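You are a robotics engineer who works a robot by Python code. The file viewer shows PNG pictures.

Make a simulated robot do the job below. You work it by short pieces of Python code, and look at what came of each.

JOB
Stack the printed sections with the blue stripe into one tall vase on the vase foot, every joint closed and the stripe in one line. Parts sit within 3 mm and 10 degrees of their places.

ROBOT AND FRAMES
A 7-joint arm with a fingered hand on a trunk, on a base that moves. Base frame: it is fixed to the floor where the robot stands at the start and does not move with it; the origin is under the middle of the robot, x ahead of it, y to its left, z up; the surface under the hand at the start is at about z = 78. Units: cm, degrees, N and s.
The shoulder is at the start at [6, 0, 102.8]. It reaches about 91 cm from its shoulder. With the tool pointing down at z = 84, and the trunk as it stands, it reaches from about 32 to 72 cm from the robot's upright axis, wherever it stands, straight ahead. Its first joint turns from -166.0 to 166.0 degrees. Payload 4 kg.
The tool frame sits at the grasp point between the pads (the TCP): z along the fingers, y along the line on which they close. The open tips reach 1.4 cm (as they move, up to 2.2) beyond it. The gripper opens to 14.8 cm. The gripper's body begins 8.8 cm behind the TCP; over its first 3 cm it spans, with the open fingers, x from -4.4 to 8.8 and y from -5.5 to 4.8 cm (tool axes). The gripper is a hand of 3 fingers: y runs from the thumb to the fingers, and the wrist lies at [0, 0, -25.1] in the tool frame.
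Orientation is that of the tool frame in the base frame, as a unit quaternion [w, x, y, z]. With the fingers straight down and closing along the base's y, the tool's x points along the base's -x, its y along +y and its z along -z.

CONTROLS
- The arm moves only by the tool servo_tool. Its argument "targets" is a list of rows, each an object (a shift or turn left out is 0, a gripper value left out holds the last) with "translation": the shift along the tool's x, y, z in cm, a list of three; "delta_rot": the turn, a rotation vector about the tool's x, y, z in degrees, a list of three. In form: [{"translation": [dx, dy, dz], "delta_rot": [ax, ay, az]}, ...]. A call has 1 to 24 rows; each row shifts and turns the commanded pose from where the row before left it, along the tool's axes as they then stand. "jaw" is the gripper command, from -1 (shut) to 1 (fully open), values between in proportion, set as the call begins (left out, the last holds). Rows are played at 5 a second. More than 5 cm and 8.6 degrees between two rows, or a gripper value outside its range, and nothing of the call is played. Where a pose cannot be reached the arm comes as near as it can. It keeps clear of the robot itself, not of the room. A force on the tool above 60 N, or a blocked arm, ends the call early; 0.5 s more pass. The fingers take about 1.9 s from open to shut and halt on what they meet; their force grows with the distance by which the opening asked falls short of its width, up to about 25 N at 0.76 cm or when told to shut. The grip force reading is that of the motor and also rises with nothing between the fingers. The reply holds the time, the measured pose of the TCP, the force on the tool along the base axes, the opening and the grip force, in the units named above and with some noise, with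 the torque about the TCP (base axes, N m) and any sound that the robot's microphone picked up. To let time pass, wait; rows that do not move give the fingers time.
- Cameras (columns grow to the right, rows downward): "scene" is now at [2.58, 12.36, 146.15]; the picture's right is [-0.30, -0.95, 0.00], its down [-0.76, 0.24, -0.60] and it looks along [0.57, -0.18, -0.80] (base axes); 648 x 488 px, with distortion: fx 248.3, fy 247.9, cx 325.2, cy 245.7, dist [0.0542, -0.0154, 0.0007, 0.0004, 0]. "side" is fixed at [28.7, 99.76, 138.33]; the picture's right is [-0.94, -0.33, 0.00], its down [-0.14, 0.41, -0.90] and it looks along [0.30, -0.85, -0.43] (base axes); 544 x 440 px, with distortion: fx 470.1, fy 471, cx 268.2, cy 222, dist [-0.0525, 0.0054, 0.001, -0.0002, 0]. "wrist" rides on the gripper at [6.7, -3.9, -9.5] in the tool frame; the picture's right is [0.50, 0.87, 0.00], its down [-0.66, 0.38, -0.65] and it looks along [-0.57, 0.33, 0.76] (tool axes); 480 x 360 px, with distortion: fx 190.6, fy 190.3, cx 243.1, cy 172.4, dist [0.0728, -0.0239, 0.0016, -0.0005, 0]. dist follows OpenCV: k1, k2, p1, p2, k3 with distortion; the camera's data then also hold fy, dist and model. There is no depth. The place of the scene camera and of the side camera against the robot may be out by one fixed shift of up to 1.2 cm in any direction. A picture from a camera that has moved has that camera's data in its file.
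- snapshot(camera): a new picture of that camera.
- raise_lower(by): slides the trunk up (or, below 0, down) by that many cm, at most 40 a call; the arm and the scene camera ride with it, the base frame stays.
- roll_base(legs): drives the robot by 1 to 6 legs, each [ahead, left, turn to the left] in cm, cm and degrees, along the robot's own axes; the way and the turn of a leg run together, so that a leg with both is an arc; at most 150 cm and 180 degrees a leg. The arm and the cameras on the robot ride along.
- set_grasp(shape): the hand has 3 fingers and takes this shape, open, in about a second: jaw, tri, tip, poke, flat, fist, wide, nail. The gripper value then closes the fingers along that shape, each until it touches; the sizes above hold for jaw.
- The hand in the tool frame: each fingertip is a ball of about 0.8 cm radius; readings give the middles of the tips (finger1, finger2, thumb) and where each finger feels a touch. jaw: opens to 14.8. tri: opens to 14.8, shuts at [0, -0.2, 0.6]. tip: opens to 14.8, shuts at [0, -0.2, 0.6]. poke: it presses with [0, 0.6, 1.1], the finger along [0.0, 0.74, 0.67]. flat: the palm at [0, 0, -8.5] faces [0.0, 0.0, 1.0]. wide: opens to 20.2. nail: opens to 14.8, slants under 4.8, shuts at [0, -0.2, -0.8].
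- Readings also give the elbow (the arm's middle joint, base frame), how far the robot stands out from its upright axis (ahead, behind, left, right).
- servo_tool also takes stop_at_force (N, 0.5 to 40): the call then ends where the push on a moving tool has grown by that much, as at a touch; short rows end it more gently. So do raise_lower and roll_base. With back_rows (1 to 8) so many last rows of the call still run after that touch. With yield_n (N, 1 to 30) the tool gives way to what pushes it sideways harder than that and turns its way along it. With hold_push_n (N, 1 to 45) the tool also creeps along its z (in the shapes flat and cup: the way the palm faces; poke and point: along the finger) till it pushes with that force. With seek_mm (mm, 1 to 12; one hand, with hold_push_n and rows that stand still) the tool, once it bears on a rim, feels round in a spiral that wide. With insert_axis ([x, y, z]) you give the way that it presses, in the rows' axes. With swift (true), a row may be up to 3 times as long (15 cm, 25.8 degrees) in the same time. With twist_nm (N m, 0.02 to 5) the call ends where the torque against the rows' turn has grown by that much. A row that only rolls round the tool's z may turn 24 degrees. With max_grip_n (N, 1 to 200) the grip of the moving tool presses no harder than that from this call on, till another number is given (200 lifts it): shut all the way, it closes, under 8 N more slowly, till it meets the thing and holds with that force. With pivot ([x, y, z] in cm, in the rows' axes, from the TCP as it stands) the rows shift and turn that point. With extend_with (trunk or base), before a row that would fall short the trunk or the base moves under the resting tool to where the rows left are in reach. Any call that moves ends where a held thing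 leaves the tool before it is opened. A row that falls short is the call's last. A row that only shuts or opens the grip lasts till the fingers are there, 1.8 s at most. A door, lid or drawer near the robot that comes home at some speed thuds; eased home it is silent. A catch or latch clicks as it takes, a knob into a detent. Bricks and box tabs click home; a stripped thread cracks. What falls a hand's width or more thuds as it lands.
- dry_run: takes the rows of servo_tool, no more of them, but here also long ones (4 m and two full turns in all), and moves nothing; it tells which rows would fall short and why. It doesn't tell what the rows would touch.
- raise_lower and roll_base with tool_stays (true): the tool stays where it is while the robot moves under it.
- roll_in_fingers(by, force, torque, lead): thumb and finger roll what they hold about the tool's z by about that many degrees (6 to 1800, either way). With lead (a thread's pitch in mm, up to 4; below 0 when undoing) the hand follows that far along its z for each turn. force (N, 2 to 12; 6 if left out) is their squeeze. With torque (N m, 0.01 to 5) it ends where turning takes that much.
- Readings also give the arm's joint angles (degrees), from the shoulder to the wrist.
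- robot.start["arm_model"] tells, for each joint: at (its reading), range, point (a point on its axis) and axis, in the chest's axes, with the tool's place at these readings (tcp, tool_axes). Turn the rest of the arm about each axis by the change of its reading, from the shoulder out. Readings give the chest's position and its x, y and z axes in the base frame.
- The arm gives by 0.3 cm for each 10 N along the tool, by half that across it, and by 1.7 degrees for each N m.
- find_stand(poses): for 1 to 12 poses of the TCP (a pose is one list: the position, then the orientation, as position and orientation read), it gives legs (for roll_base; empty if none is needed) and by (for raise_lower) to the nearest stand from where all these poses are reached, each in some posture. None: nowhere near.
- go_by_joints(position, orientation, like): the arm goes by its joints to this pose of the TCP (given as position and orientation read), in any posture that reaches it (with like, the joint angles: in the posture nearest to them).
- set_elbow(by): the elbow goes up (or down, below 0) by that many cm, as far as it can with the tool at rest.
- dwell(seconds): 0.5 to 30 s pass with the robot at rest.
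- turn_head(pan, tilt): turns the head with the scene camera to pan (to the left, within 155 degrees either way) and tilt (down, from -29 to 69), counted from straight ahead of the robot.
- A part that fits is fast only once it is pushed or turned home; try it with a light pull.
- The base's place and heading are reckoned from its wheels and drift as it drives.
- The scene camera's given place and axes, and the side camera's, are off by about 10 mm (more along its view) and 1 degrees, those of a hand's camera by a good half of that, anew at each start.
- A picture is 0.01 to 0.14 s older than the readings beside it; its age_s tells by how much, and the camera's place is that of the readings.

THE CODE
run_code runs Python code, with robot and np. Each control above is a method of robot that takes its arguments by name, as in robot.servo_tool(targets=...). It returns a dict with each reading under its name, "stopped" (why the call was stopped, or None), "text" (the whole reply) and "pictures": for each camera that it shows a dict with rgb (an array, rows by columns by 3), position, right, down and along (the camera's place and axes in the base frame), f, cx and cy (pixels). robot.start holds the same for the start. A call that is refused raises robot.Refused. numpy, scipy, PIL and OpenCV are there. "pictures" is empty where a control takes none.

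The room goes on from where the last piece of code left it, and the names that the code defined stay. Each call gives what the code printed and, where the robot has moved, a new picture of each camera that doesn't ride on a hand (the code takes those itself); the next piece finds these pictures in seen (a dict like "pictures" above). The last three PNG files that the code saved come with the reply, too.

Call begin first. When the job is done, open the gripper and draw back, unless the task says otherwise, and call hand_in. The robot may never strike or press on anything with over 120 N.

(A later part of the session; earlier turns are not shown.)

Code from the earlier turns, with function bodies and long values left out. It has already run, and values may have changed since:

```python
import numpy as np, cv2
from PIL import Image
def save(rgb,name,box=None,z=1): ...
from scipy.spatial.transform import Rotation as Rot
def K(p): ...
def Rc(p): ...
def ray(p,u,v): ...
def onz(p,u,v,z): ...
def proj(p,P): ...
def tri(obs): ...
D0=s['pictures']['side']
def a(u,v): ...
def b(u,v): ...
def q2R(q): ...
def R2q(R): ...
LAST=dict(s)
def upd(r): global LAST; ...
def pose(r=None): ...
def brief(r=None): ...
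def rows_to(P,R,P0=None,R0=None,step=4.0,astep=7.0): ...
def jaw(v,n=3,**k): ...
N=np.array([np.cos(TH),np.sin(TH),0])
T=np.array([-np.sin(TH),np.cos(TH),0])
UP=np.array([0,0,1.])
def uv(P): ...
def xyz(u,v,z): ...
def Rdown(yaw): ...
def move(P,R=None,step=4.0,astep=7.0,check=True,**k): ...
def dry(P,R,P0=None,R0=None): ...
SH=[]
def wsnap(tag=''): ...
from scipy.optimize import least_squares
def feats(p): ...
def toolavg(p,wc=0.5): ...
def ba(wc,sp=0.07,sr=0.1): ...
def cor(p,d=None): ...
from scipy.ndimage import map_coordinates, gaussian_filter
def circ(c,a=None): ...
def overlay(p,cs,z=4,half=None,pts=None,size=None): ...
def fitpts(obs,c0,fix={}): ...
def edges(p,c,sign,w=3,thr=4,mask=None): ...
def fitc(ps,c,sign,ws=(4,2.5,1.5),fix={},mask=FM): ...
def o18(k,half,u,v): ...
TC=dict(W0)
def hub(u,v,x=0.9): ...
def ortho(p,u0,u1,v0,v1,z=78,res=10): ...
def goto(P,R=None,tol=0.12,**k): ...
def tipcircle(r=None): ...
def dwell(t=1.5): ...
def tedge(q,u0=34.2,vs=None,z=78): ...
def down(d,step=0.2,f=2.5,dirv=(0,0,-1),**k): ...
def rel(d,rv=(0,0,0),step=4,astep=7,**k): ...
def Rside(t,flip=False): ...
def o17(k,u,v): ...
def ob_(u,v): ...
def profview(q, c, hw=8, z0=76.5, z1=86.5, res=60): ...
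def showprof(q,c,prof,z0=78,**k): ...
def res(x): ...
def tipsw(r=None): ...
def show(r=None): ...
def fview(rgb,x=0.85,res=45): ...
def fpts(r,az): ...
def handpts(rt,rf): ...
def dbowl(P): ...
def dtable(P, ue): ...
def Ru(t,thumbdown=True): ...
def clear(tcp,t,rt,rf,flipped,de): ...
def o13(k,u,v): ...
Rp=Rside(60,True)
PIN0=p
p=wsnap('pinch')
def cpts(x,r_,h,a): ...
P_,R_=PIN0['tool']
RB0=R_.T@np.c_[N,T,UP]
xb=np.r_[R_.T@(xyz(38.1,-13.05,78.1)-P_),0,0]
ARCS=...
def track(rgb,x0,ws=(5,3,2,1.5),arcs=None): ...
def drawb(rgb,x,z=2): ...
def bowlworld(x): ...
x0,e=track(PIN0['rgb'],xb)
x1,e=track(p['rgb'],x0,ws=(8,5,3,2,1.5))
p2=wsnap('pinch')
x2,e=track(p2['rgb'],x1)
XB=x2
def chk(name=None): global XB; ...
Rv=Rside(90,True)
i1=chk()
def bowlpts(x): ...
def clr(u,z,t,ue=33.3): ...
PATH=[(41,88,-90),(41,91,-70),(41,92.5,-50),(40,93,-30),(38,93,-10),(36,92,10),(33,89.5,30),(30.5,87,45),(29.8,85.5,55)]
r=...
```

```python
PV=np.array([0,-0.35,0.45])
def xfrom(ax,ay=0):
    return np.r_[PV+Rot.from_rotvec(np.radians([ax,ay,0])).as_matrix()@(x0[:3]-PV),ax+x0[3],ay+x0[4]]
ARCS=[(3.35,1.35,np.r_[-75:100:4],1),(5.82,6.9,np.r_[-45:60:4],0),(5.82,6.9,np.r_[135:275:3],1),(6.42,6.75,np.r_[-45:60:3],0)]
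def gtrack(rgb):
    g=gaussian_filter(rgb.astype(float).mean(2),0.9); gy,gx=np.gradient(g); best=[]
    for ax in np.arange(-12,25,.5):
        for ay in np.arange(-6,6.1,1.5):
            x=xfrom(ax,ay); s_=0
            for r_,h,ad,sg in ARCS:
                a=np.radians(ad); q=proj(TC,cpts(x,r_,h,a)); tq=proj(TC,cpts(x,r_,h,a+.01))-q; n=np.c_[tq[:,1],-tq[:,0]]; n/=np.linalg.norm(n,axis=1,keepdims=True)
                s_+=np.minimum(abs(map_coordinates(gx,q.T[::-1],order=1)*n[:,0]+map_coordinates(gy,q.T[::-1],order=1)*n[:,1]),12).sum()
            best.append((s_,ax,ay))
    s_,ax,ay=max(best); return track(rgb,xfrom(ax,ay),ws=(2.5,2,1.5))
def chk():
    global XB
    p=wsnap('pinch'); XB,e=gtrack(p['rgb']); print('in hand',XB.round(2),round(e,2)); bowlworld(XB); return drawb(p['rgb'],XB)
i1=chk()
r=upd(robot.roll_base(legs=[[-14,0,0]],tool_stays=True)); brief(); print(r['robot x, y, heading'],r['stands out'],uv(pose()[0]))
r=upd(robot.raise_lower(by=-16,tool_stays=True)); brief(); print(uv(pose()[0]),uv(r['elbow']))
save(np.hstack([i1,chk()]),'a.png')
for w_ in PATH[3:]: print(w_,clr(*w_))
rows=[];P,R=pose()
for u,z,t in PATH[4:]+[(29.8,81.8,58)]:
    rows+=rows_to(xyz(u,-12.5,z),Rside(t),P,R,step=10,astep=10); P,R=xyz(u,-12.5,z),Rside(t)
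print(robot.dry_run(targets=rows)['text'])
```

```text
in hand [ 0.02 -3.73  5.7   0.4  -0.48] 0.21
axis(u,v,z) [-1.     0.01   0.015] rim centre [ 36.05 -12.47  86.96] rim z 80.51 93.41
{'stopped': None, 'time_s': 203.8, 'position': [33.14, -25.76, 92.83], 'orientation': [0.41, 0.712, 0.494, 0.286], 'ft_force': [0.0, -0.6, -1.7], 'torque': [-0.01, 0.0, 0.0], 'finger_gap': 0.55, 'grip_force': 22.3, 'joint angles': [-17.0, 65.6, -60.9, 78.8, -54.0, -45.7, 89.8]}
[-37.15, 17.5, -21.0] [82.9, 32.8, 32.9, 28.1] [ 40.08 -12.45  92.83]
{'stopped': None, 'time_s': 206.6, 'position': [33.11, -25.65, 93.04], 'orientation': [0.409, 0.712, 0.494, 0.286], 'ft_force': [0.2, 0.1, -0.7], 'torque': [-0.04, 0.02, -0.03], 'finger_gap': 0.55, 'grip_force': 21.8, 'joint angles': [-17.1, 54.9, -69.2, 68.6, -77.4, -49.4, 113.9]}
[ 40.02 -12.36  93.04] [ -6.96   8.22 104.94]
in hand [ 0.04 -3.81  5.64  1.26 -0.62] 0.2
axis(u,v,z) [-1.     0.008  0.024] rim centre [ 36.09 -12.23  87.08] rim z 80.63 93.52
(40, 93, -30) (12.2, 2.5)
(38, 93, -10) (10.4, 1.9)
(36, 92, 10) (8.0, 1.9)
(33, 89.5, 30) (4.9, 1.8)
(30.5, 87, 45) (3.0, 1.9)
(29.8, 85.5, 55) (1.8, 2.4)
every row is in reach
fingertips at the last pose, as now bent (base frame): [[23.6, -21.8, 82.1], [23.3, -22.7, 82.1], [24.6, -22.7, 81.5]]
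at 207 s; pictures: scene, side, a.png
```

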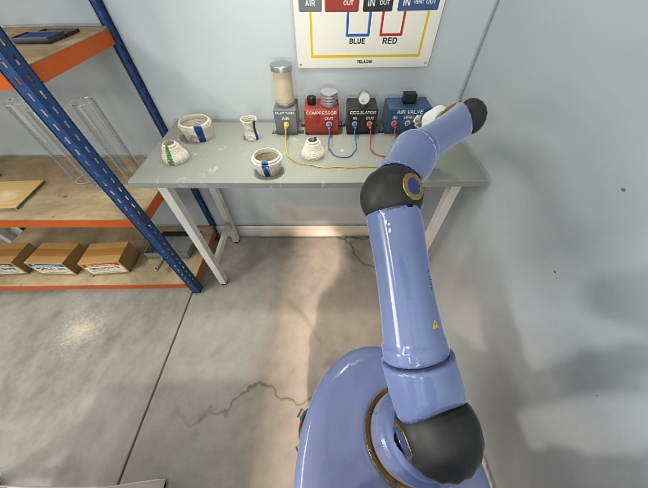

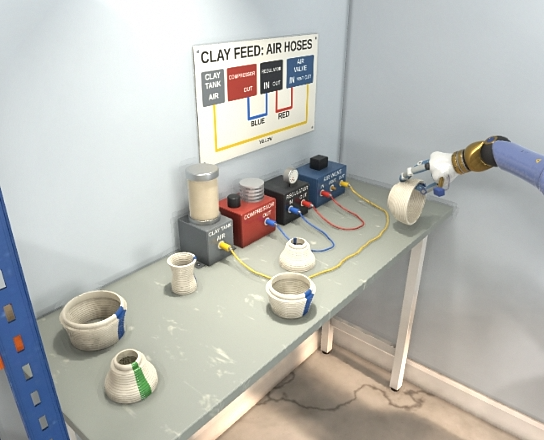

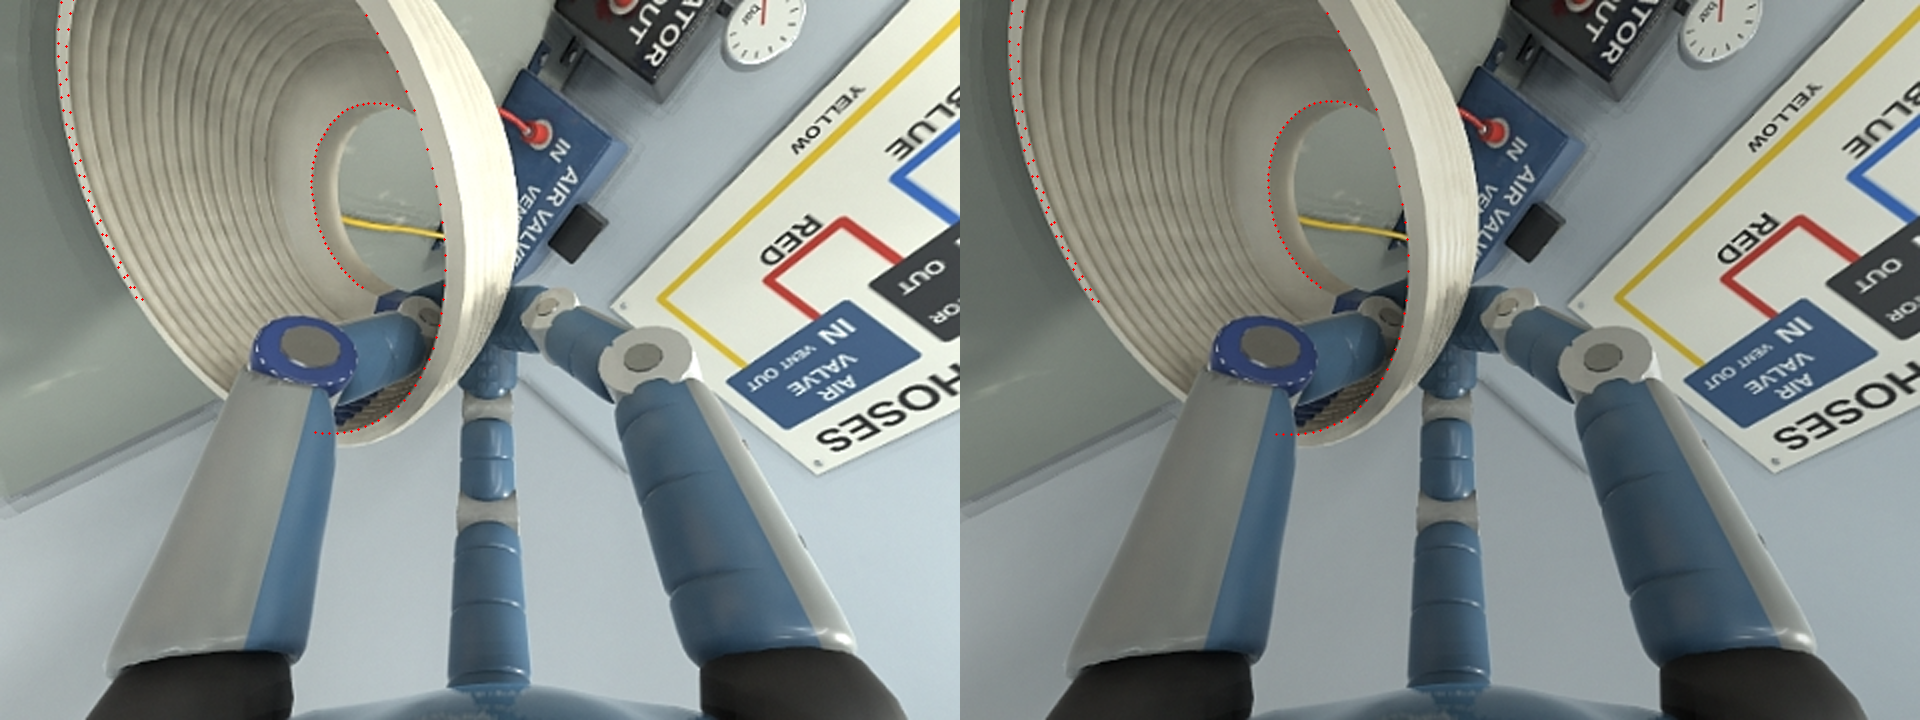

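```python
for u,z,t in [(38,94,-10),(36,93,10)]:
    r=move(xyz(u,-12.5,z),Rside(t),step=1,astep=3.5); brief()
i1=chk()
r=upd(robot.raise_lower(by=-10,tool_stays=True)); brief()
r=move(xyz(33,-12.5,91),Rside(30),step=1,astep=3.5); brief(); print(uv(r['elbow']))
i2=chk(); save(np.hstack([i1,i2]),'a.png')
for w_ in PATH[6:]: print(w_,clr(*w_))
```

```text
{'stopped': None, 'time_s': 208.3, 'position': [31.13, -25.17, 93.84], 'orientation': [0.528, 0.629, 0.436, 0.367], 'ft_force': [0.5, 0.8, -1.8], 'torque': [-0.01, 0.04, 0.02], 'finger_gap': 0.55, 'grip_force': 22.0, 'joint angles': [-22.2, 52.2, -65.4, 89.3, -38.1, -51.0, 73.7]}
{'stopped': None, 'time_s': 209.8, 'position': [29.35, -24.26, 93.14], 'orientation': [0.631, 0.527, 0.366, 0.435], 'ft_force': [-0.1, 0.4, -3.3], 'torque': [0.0, 0.02, 0.01], 'finger_gap': 0.58, 'grip_force': 21.7, 'joint angles': [-22.6, 59.5, -61.9, 97.9, -6.0, -69.3, 54.4]}
in hand [ 0.08 -4.7   5.09 12.38  1.7 ] 0.41
axis(u,v,z) [-0.884 -0.025 -0.466] rim centre [ 35.74 -12.49  86.19] rim z 80.49 91.9
{'stopped': None, 'time_s': 212.0, 'position': [29.36, -24.29, 93.19], 'orientation': [0.631, 0.527, 0.366, 0.435], 'ft_force': [-0.2, -1.1, -2.0], 'torque': [0.02, 0.04, 0.02], 'finger_gap': 0.58, 'grip_force': 22.1, 'joint angles': [-25.0, 50.0, -67.7, 94.1, -16.8, -60.7, 60.4]}
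{'stopped': None, 'time_s': 213.7, 'position': [26.35, -23.34, 91.14], 'orientation': [0.711, 0.414, 0.285, 0.492], 'ft_force': [0.4, -1.0, -1.5], 'torque': [0.03, 0.11, 0.03], 'finger_gap': 0.59, 'grip_force': 22.0, 'joint angles': [-21.9, 59.0, -60.6, 97.9, 9.7, -81.8, 49.7]}
[-6.35 11.23 93.09]
in hand [ 0.06 -5.07  4.54 17.09 -0.41] 0.14
axis(u,v,z) [-0.736  0.012 -0.677] rim centre [ 34.26 -12.44  84.31] rim z 79.57 89.06
(33, 89.5, 30) (4.9, -0.0)
(30.5, 87, 45) (3.0, -0.6)
(29.8, 85.5, 55) (1.8, -0.5)
at 214 s; pictures: scene, side, a.png
```

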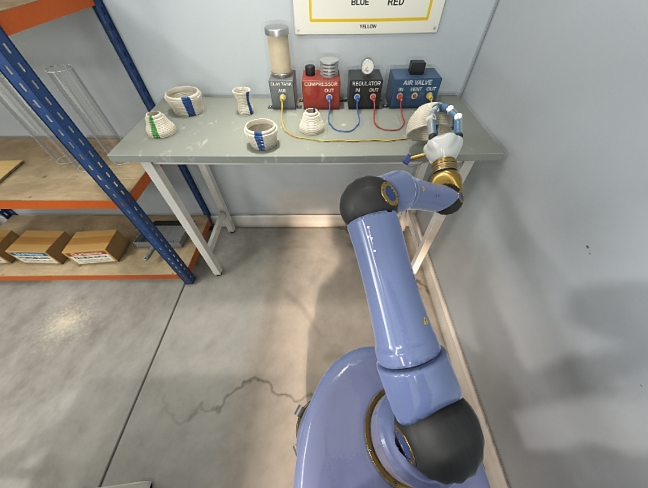

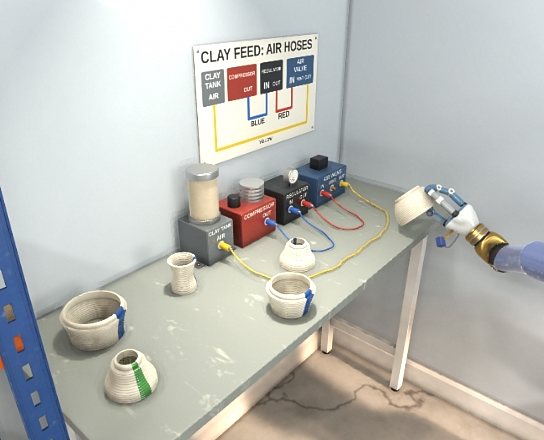

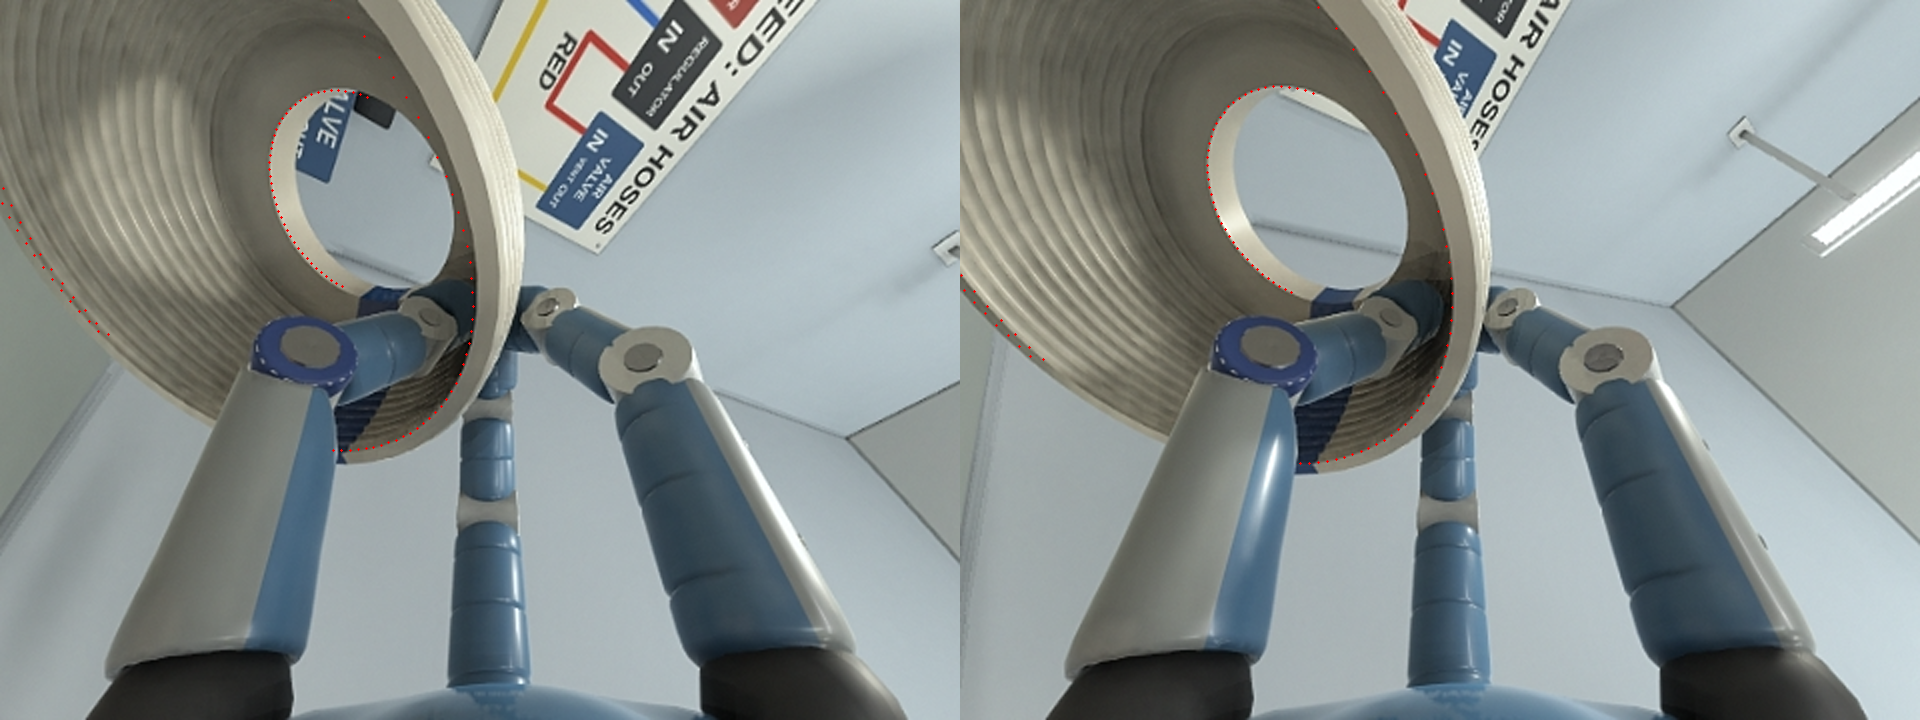

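```python
jaw(-1,n=2,max_grip_n=25); show()
for w_ in [(32.5,89.5,48),(32.5,87.5,48),(31.3,85,52),(30.4,83,55),(30.1,81.8,56)]: print(w_,clr(*w_))
r=move(xyz(32.5,-12.5,89.3),Rside(48),step=1,astep=3); brief(); print(uv(r['elbow'])); show()
save(chk(),'a.png')
```

```text
stop None | tcp [ 33.09 -12.59  91.05] gap 0.59 grip 24.4 F [0.11, -0.21, -2.1] T [0.02, 0.11, 0.02]
 tips [[33.33, -12.11, 91.5], [33.27, -13.05, 91.53], [34.0, -12.56, 90.37]] r [0.56, 0.55, 1.04]
 touch [None, None, [33.83, -12.58, 90.81]]
(32.5, 89.5, 48) (2.3, 2.3)
(32.5, 87.5, 48) (1.9, 0.3)
(31.3, 85, 52) (0.6, -1.5)
(30.4, 83, 55) (0.6, -3.0)
(30.1, 81.8, 56) (0.8, -4.0)
{'stopped': None, 'time_s': 216.0, 'position': [25.93, -23.09, 89.23], 'orientation': [0.768, 0.295, 0.206, 0.529], 'ft_force': [-0.6, 0.7, -2.3], 'torque': [0.02, 0.05, -0.01], 'finger_gap': 0.6, 'grip_force': 24.9, 'joint angles': [-15.0, 68.8, -51.7, 85.8, 27.7, -94.9, 43.0]}
[-3.11  8.66 87.12]
stop None | tcp [ 32.4  -12.49  89.23] gap 0.6 grip 24.9 F [-0.6, 0.7, -2.3] T [0.02, 0.05, -0.01]
 tips [[32.49, -12.0, 89.73], [32.38, -12.97, 89.73], [33.42, -12.51, 88.86]] r [0.56, 0.59, 1.01]
 touch [None, None, [33.22, -12.52, 89.11]]
in hand [ 0.09 -5.32  4.16 21.39  0.64] 0.24
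axis(u,v,z) [-0.553 -0.01  -0.833] rim centre [ 35.32 -12.49  82.99] rim z 79.43 86.56
at 216 s; pictures: scene, side, a.png
```

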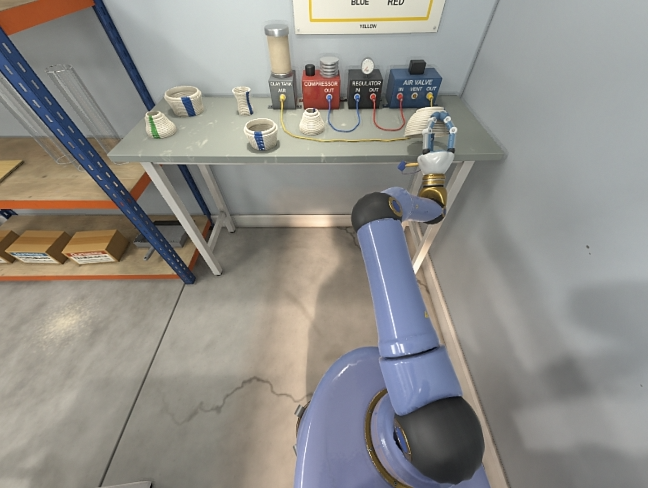

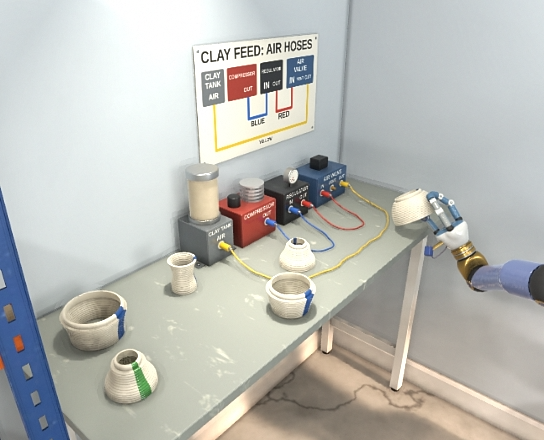

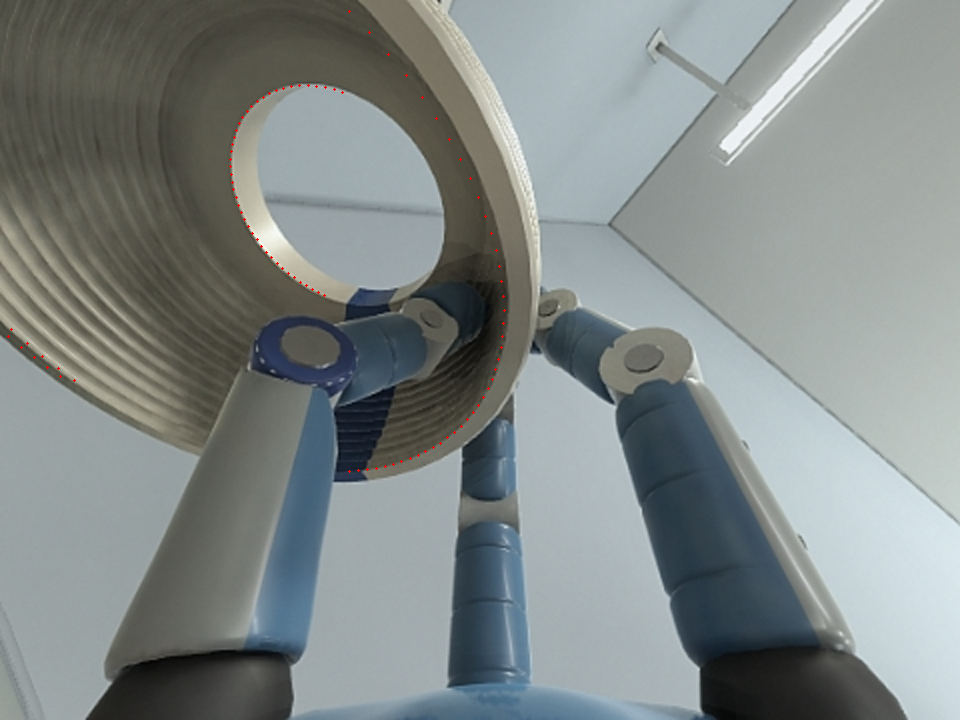

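```python
Dn=robot.snapshot(camera='side')['pictures']['side']
def ov(p,P,box,z=10,off=(0,0)):
    im=np.array(Image.fromarray(p['rgb']).crop(box).resize(((box[2]-box[0])*z,(box[3]-box[1])*z),Image.BICUBIC))
    for q in proj(p,P)+off: cv2.circle(im,(int((q[0]-box[0]+.5)*z),int((q[1]-box[1]+.5)*z)),2,(255,0,0),-1)
    return im
g=gaussian_filter(D0['rgb'].astype(float).mean(2),.6)
a=np.radians(np.arange(0,360,8))
P0=np.vstack([circ([41.23,-32.53,84.9,6.42],a),circ([41.23,-32.53,81.8,6.2],a)])
P_,R_=pose(); P1=P_+np.vstack([cpts(XB,6.42,6.9,a),cpts(XB,3.95,0,a)])@R_.T
save(np.hstack([ov(D0,P0,(345,175,425,235)),ov(Dn,P1,(375,175,455,235))]),'a.png')
print(Dn['position'],D0['position'])
```

```text
[ 28.7   99.76 138.33] [ 28.7   99.76 138.33]
at 216 s; pictures: a.png
```

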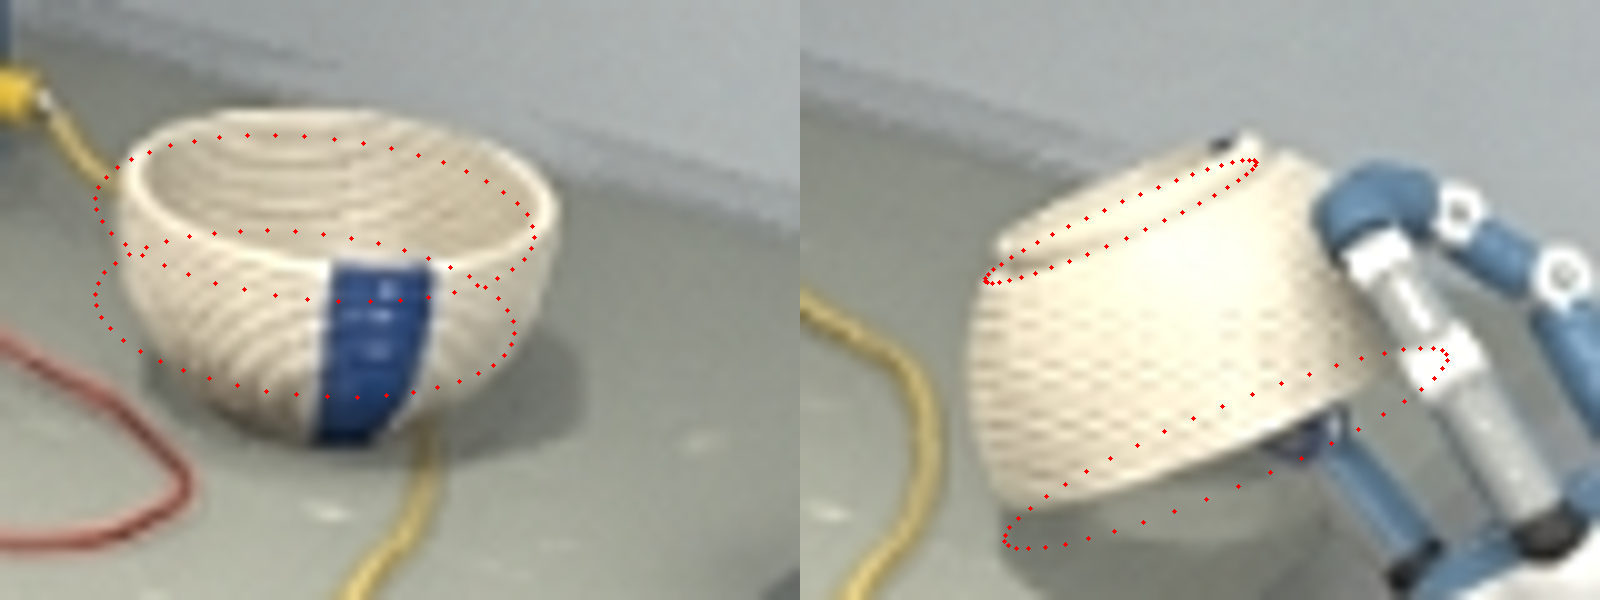

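```python
r=upd(robot.raise_lower(by=-6,tool_stays=True)); brief()
move(xyz(33.0,-12.5,89.0),Rside(52),step=0.5,astep=2); show(); chk()
for u,z,t in [(32.9,87.4,52),(31.9,86.2,53)]:
    print(clr(u,z,t))
    r=move(xyz(u,-12.5,z),Rside(t),step=0.3,astep=2,stop_at_force=5); show(); im=chk()
    if r['stopped']: break
save(im,'a.png')
```

```text
{'stopped': None, 'time_s': 217.6, 'position': [25.93, -23.01, 89.27], 'orientation': [0.769, 0.293, 0.205, 0.53], 'ft_force': [-0.2, -0.2, -2.6], 'torque': [0.02, 0.12, 0.02], 'finger_gap': 0.6, 'grip_force': 24.4, 'joint angles': [-16.8, 63.2, -55.3, 86.7, 24.5, -90.4, 44.2]}
stop None | tcp [ 33.01 -12.68  88.89] gap 0.6 grip 24.7 F [0.2, 0.5, -2.6] T [0.03, 0.08, 0.01]
 tips [[33.06, -12.19, 89.4], [32.96, -13.16, 89.39], [34.06, -12.68, 88.59]] r [0.56, 0.59, 1.01]
 touch [None, None, [33.81, -12.64, 88.9]]
in hand [ 0.12 -5.39  4.02 22.21  1.58] 0.4
axis(u,v,z) [-0.504 -0.022 -0.863] rim centre [ 36.25 -12.69  82.77] rim z 79.52 86.02
(0.9, 0.0)
stop None | tcp [ 32.96 -12.37  87.37] gap 0.6 grip 24.9 F [-0.1, -0.7, -2.1] T [0.02, 0.1, 0.01]
 tips [[32.84, -11.86, 87.92], [32.91, -12.86, 87.87], [34.01, -12.38, 87.07]] r [0.67, 0.59, 1.01]
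 touch [None, None, [33.73, -12.32, 87.3]]
in hand [ 0.11 -5.41  3.97 22.4   1.64] 0.39
axis(u,v,z) [-0.507 -0.023 -0.862] rim centre [ 36.18 -12.4   81.21] rim z 77.94 84.48
(0.9, -1.1)
stop None | tcp [ 31.81 -12.58  86.36] gap 0.63 grip 25.3 F [0.0, -0.1, -1.4] T [0.0, 0.01, 0.0]
 tips [[31.79, -12.03, 86.89], [31.75, -13.06, 86.86], [32.86, -12.59, 86.08]] r [0.65, 0.59, 1.01]
 touch [None, None, [32.57, -12.64, 86.42]]
in hand [ 0.14 -5.04  4.48 17.1   1.77] 0.31
axis(u,v,z) [-0.408 -0.029 -0.913] rim centre [ 35.72 -12.64  80.61] rim z 77.97 83.25
at 222 s; pictures: scene, side, a.png
```

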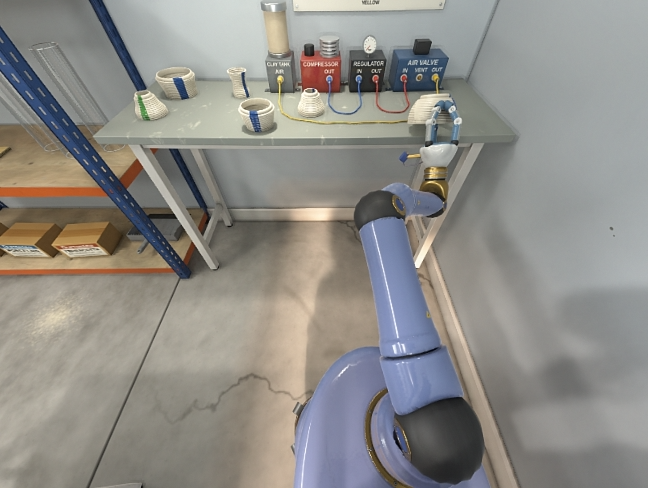

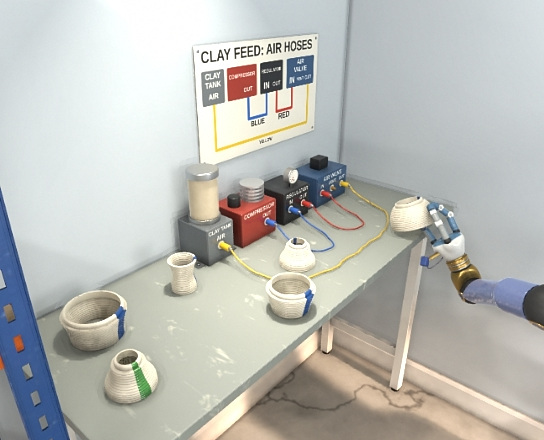

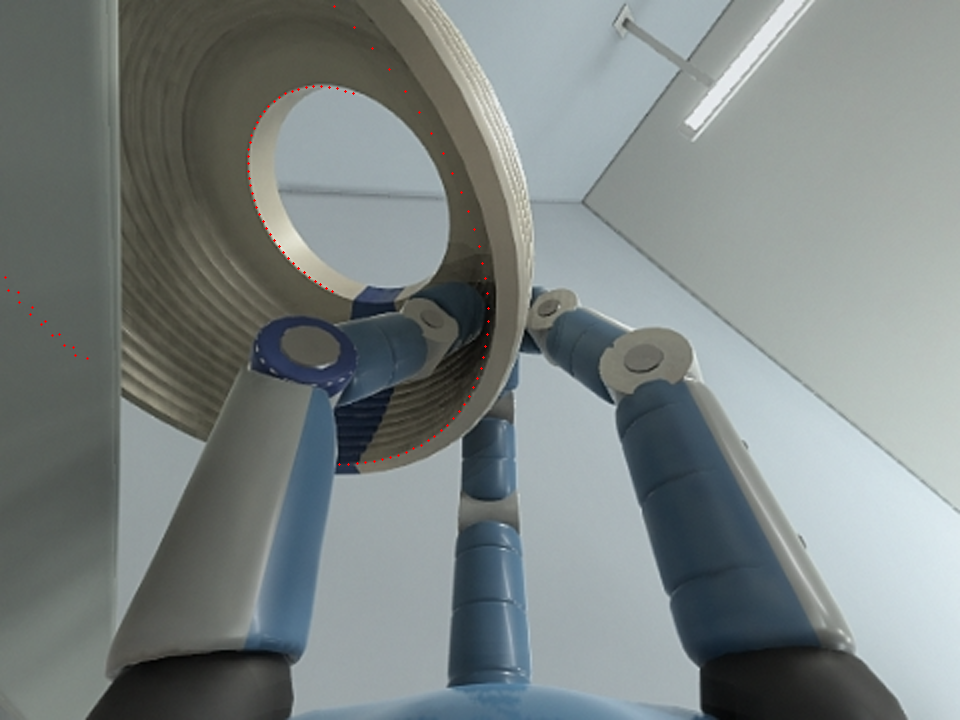

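```python
for u,z,t in [(31.0,85.0,53),(30.3,83.5,54),(30.0,82.6,55)]:
    print(clr(u,z,t))
    r=move(xyz(u,-12.5,z),Rside(t),step=0.25,astep=2,stop_at_force=5); show(); im=chk()
    if r['stopped']: break
save(im,'a.png')
q=cor(SH[-1]); print(uv(q['position']))
print([(float(a),float(b),c) for a,b,c in tedge(q,33.3,np.arange(-14,-2,1.5),78.05)])
```

```text
(0.7, -1.4)
stop None | tcp [ 30.97 -12.47  84.88] gap 0.63 grip 24.5 F [-0.6, -0.2, -0.2] T [-0.02, -0.05, 0.03]
 tips [[30.94, -11.92, 85.41], [30.93, -13.01, 85.36], [32.02, -12.48, 84.6]] r [0.65, 0.62, 1.01]
 touch [None, None, [31.68, -12.52, 84.85]]
in hand [ 0.11 -4.41  5.15  9.05  0.52] 0.13
axis(u,v,z) [-0.273 -0.009 -0.962] rim centre [ 35.7  -12.43  79.73] rim z 77.96 81.49
(0.8, -1.3)
stop None | tcp [ 30.34 -12.47  83.46] gap 0.62 grip 25.1 F [-0.6, -0.7, 0.7] T [-0.05, -0.05, 0.01]
 tips [[30.31, -11.92, 83.99], [30.3, -13.01, 83.93], [31.45, -12.46, 83.2]] r [0.65, 0.62, 1.05]
 touch [None, None, [31.03, -12.49, 83.36]]
in hand [ 0.16 -3.9   5.53  2.77  0.91] 0.1
axis(u,v,z) [-0.153 -0.011 -0.988] rim centre [ 35.69 -12.4   78.82] rim z 77.82 79.81
(1.0, -0.8)
stop None | tcp [ 29.98 -12.47  82.72] gap 0.58 grip 25.1 F [0.7, -0.2, 0.1] T [-0.06, -0.08, -0.01]
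 tips [[29.94, -11.92, 83.25], [29.93, -13.01, 83.19], [31.22, -12.43, 82.45]] r [0.65, 0.62, 1.17]
 touch [None, None, [30.68, -12.49, 82.71]]
in hand [ 0.16 -3.57  5.76 -1.03  0.88] 0.18
axis(u,v,z) [-0.07  -0.011 -0.998] rim centre [ 35.74 -12.41  78.5 ] rim z 78.05 78.96
[27.91 -5.76 72.65]
[(-14.0, 31.88, 28), (-12.5, 33.4, 101), (-11.0, 33.44, 15), (-9.5, 33.44, 158), (-8.0, 33.18, 77)]
at 227 s; pictures: scene, side, a.png
```

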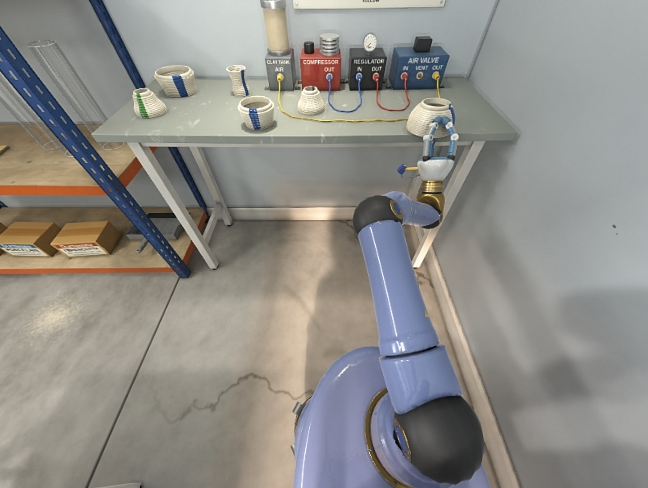

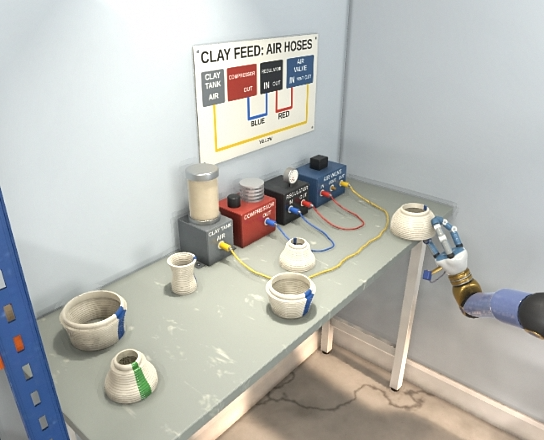

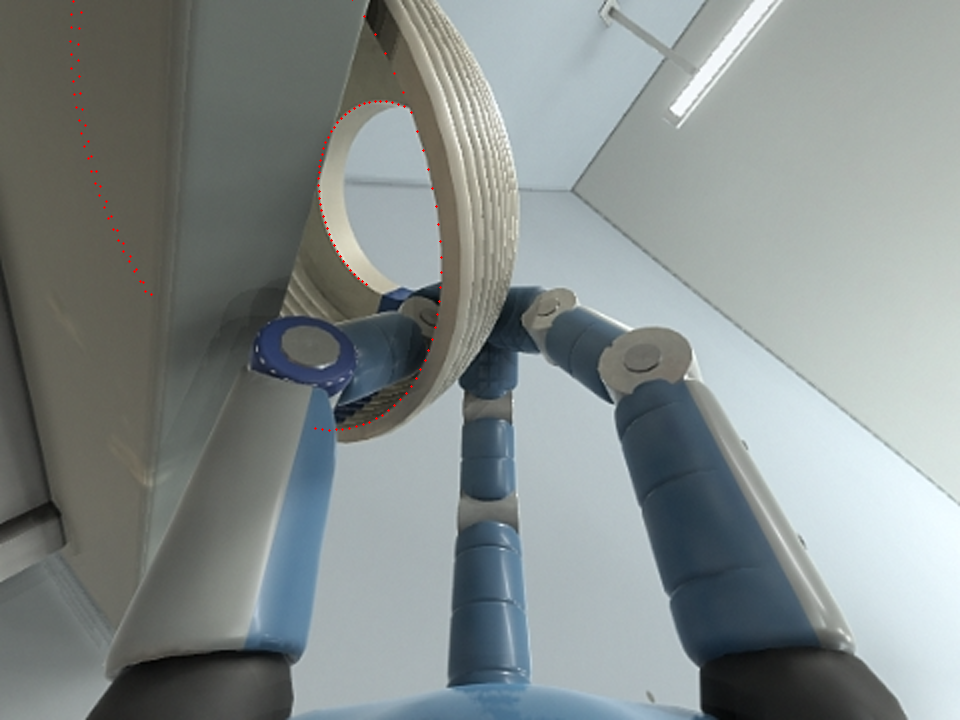

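```python
rel(0.4*N,step=0.15,stop_at_force=6); show(); chk()
for i in range(5):
    rel(-0.2*UP,step=0.1); dwell(0.8); show(); im=chk()
    P,R=pose(); ax=(R@Rot.from_rotvec(np.radians([XB[3],XB[4],0])).as_matrix()@RB0)[:,2]
    if ax@N>-0.012 or LAST['mean force'][2]>3: break
save(im,'a.png')
```

```text
stop None | tcp [ 30.43 -12.5   82.6 ] gap 0.58 grip 24.6 F [-0.6, 0.4, -0.3] T [-0.05, -0.1, -0.04]
 tips [[30.39, -11.95, 83.13], [30.39, -13.04, 83.07], [31.55, -12.52, 82.47]] r [0.65, 0.62, 0.99]
 touch [None, None, [31.1, -12.59, 82.61]]
in hand [ 0.15 -3.57  5.77 -0.95  0.95] 0.11
axis(u,v,z) [-0.071 -0.011 -0.997] rim centre [ 36.18 -12.45  78.39] rim z 77.93 78.85
F [-0.72, -0.04, -0.02] [-0.1, 0.0, 0.1] [-0.04, -0.1, 0.03] [24.14, -22.43, 82.49]
stop None | tcp [ 30.49 -12.5   82.49] gap 0.58 grip 25.2 F [-0.72, -0.04, -0.02] T [-0.04, -0.1, 0.03]
 tips [[30.45, -11.95, 83.02], [30.44, -13.04, 82.96], [31.61, -12.53, 82.36]] r [0.65, 0.62, 0.99]
 touch [None, None, [31.21, -12.51, 82.45]]
in hand [ 0.09 -3.43  5.88 -2.16  0.66] 0.11
axis(u,v,z) [-0.05  -0.007 -0.999] rim centre [ 36.33 -12.48  78.44] rim z 78.12 78.76
F [-0.69, -0.01, 0.81] [-0.4, 0.1, 1.0] [-0.07, -0.17, -0.02] [24.12, -22.38, 82.3]
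stop None | tcp [ 30.45 -12.46  82.3 ] gap 0.58 grip 24.7 F [-0.69, -0.01, 0.81] T [-0.07, -0.17, -0.02]
 tips [[30.41, -11.91, 82.83], [30.4, -13.0, 82.77], [31.77, -12.49, 82.11]] r [0.65, 0.62, 1.19]
 touch [None, None, [31.15, -12.46, 82.29]]
in hand [-0.07 -3.2   6.05 -3.96  0.19] 0.15
axis(u,v,z) [-0.019 -0.    -1.   ] rim centre [ 36.42 -12.57  78.51] rim z 78.39 78.63
F [-0.64, 0.3, 0.67] [-0.5, 0.9, 1.4] [-0.05, -0.16, -0.02] [24.19, -22.43, 82.14]
stop None | tcp [ 30.54 -12.48  82.14] gap 0.58 grip 24.7 F [-0.64, 0.3, 0.67] T [-0.05, -0.16, -0.02]
 tips [[30.53, -12.04, 82.65], [30.48, -13.02, 82.61], [31.85, -12.51, 81.95]] r [0.53, 0.62, 1.19]
 touch [None, None, [31.2, -12.51, 82.11]]
in hand [-0.09 -3.12  6.08 -4.69 -0.04] 0.19
axis(u,v,z) [-0.003  0.003 -1.   ] rim centre [ 36.55 -12.58  78.44] rim z 78.41 78.47
at 233 s; pictures: scene, side, a.png
```

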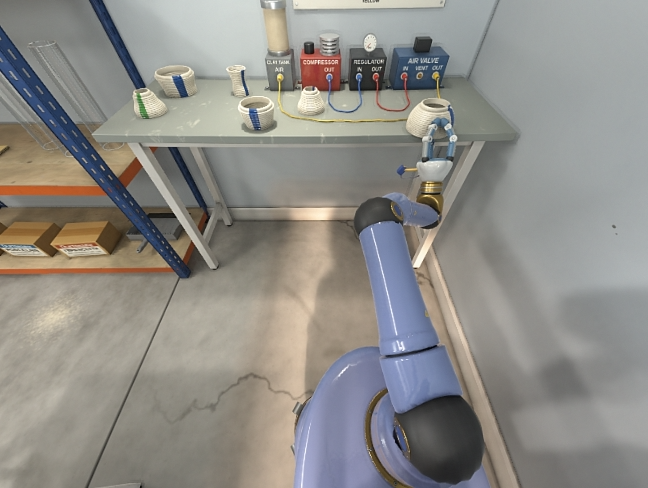

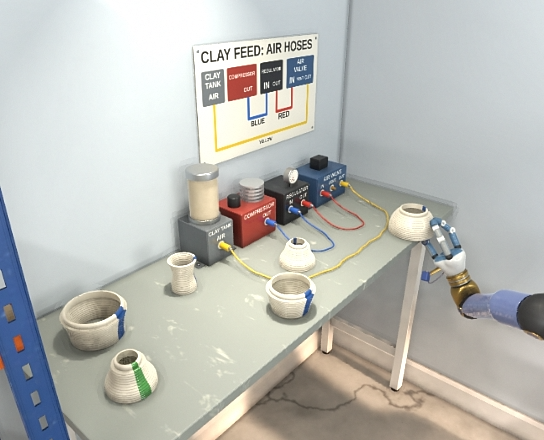

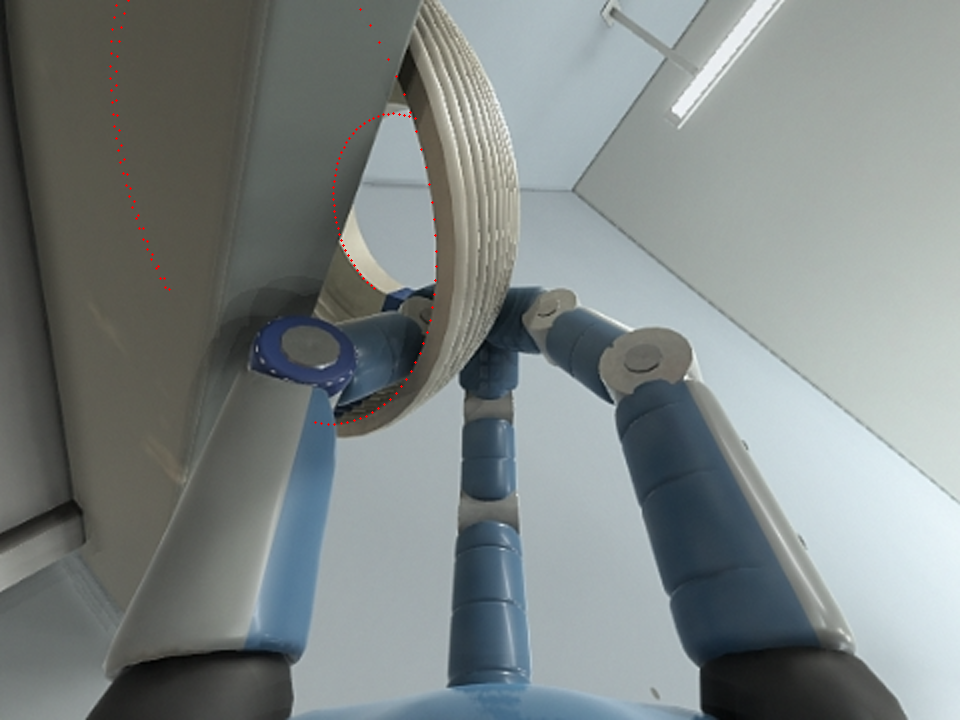

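```python
for i in range(6):
    rel(-0.1*UP); dwell(0.8); show()
    if LAST['mean force'][2]>2.2: break
im=chk(); save(im,'a.png')
```

```text
F [-0.65, 0.42, 1.17] [-0.3, 0.7, 1.7] [-0.06, -0.19, 0.0] [24.16, -22.42, 81.86]
stop None | tcp [ 30.5  -12.49  81.86] gap 0.58 grip 25.2 F [-0.65, 0.42, 1.17] T [-0.06, -0.19, 0.0]
 tips [[30.49, -12.05, 82.37], [30.41, -13.05, 82.4], [31.82, -12.51, 81.67]] r [0.53, 0.68, 1.19]
 touch [None, None, [31.21, -12.44, 81.89]]
F [-1.14, 0.35, 0.94] [-0.6, 0.2, 1.7] [-0.06, -0.22, -0.01] [24.21, -22.44, 81.84]
stop None | tcp [ 30.56 -12.49  81.84] gap 0.58 grip 24.9 F [-1.14, 0.35, 0.94] T [-0.06, -0.22, -0.01]
 tips [[30.55, -12.05, 82.35], [30.46, -13.05, 82.38], [31.88, -12.51, 81.65]] r [0.53, 0.68, 1.19]
 touch [None, None, [31.27, -12.46, 81.84]]
F [-0.3, -0.33, 3.16] [-1.0, 0.3, 1.8] [-0.05, -0.21, 0.02] [24.21, -22.44, 81.83]
stop None | tcp [ 30.56 -12.49  81.83] gap 0.58 grip 25.2 F [-0.3, -0.33, 3.16] T [-0.05, -0.21, 0.02]
 tips [[30.55, -12.05, 82.34], [30.46, -13.05, 82.37], [31.88, -12.51, 81.64]] r [0.53, 0.68, 1.19]
 touch [None, None, [31.26, -12.43, 81.83]]
in hand [-0.07 -3.04  6.14 -5.68 -0.29] 0.12
axis(u,v,z) [ 0.014  0.007 -1.   ] rim centre [ 36.67 -12.53  78.23] rim z 78.12 78.33
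at 237 s; pictures: scene, side, a.png
```

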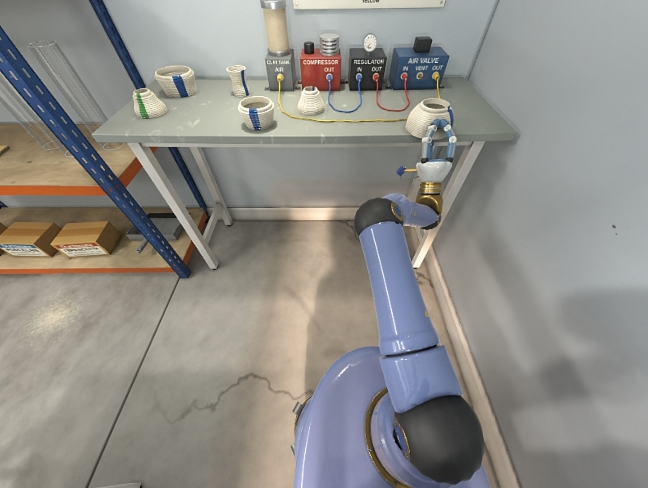

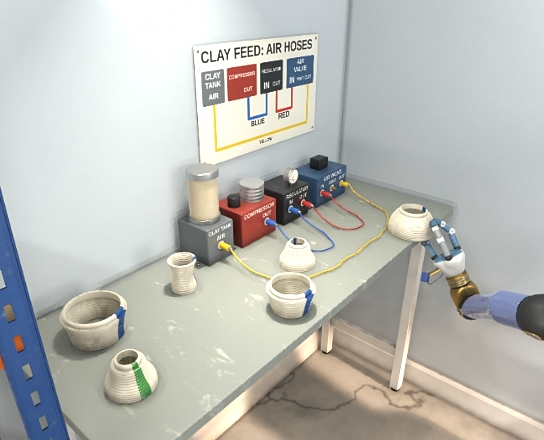

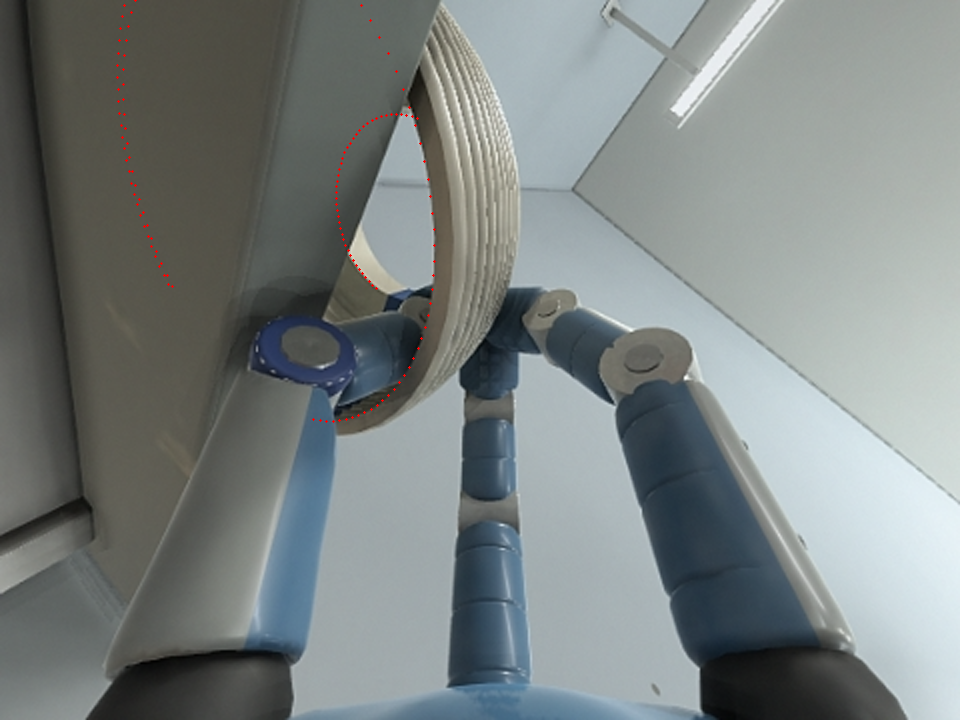

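```python
rel(0.07*UP); jaw(-1,n=4,max_grip_n=8); show()
jaw(-0.72,n=4); show(); im=chk(); save(im,'a.png')
for r_ in (1.8,2.3,2.65):
    print('r',r_)
    d0=6.2
    for z in [81.85,81.2,80.2,79.2,78.2,77.2,76.2]:
        ds=np.arange(d0-.4,d0+.9,.05); c=np.array([clear(np.array([-d,0,z]),55,r_,r_,True,3.2) for d in ds]); k=c.min(1).argmax(); d0=ds[k]; print('  ',round(z,1),round(ds[k],2),c[k].round(2))
```

```text
stop None | tcp [ 30.55 -12.48  81.81] gap 0.58 grip 8.3 F [-0.57, 0.01, 0.92] T [-0.02, -0.07, 0.0]
 tips [[30.62, -12.01, 82.38], [30.47, -13.01, 82.35], [31.95, -12.49, 81.64]] r [0.54, 0.65, 1.24]
 touch [None, None, [31.36, -12.53, 81.69]]
stop None | tcp [ 30.58 -12.48  81.84] gap 1.95 grip 0.0 F [-0.28, -0.02, 0.05] T [0.01, 0.0, 0.01]
 tips [[30.22, -10.99, 82.85], [30.15, -13.94, 82.72], [32.39, -12.49, 81.29]] r [1.73, 1.69, 1.8]
in hand [-0.26 -2.97  6.29 -6.39 -0.85] 0.17
axis(u,v,z) [ 0.029  0.016 -0.999] rim centre [ 36.81 -12.66  78.42] rim z 78.2 78.63
r 1.8
   81.8 6.1 [0.37 0.28 5.51 0.27]
   81.2 6.3 [0.23 0.24 6.18 0.47]
   80.2 6.55 [0.09 0.11 7.19 0.78]
   79.2 6.75 [0.06 0.08 8.13 0.99]
   78.2 6.9 [0.15 0.16 9.06 1.08]
   77.2 7.4 [ 0.68  0.64 10.17  1.58]
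   76.2 8.25 [ 1.73  1.55 11.44  2.43]
r 2.3
   81.8 6.45 [1.   0.42 5.65 0.41]
   81.2 6.45 [0.7  0.41 6.24 0.41]
   80.2 6.6 [0.47 0.44 7.21 0.55]
   79.2 6.8 [0.43 0.45 8.15 0.62]
   78.2 7.0 [0.55 0.58 9.11 0.77]
   77.2 7.5 [ 1.06  1.03 10.22  1.27]
   76.2 8.15 [ 1.86  1.84 11.39  1.92]
r 2.65
   81.8 6.65 [1.41 0.47 5.74 0.45]
   81.2 6.65 [1.12 0.49 6.32 0.44]
   80.2 6.85 [0.93 0.51 7.31 0.49]
   79.2 7.05 [0.9  0.53 8.28 0.55]
   78.2 7.25 [1.01 0.73 9.23 0.74]
   77.2 7.75 [ 1.51  1.22 10.34  1.24]
   76.2 8.55 [ 2.4   2.03 11.59  2.04]
at 240 s; pictures: scene, side, a.png
```

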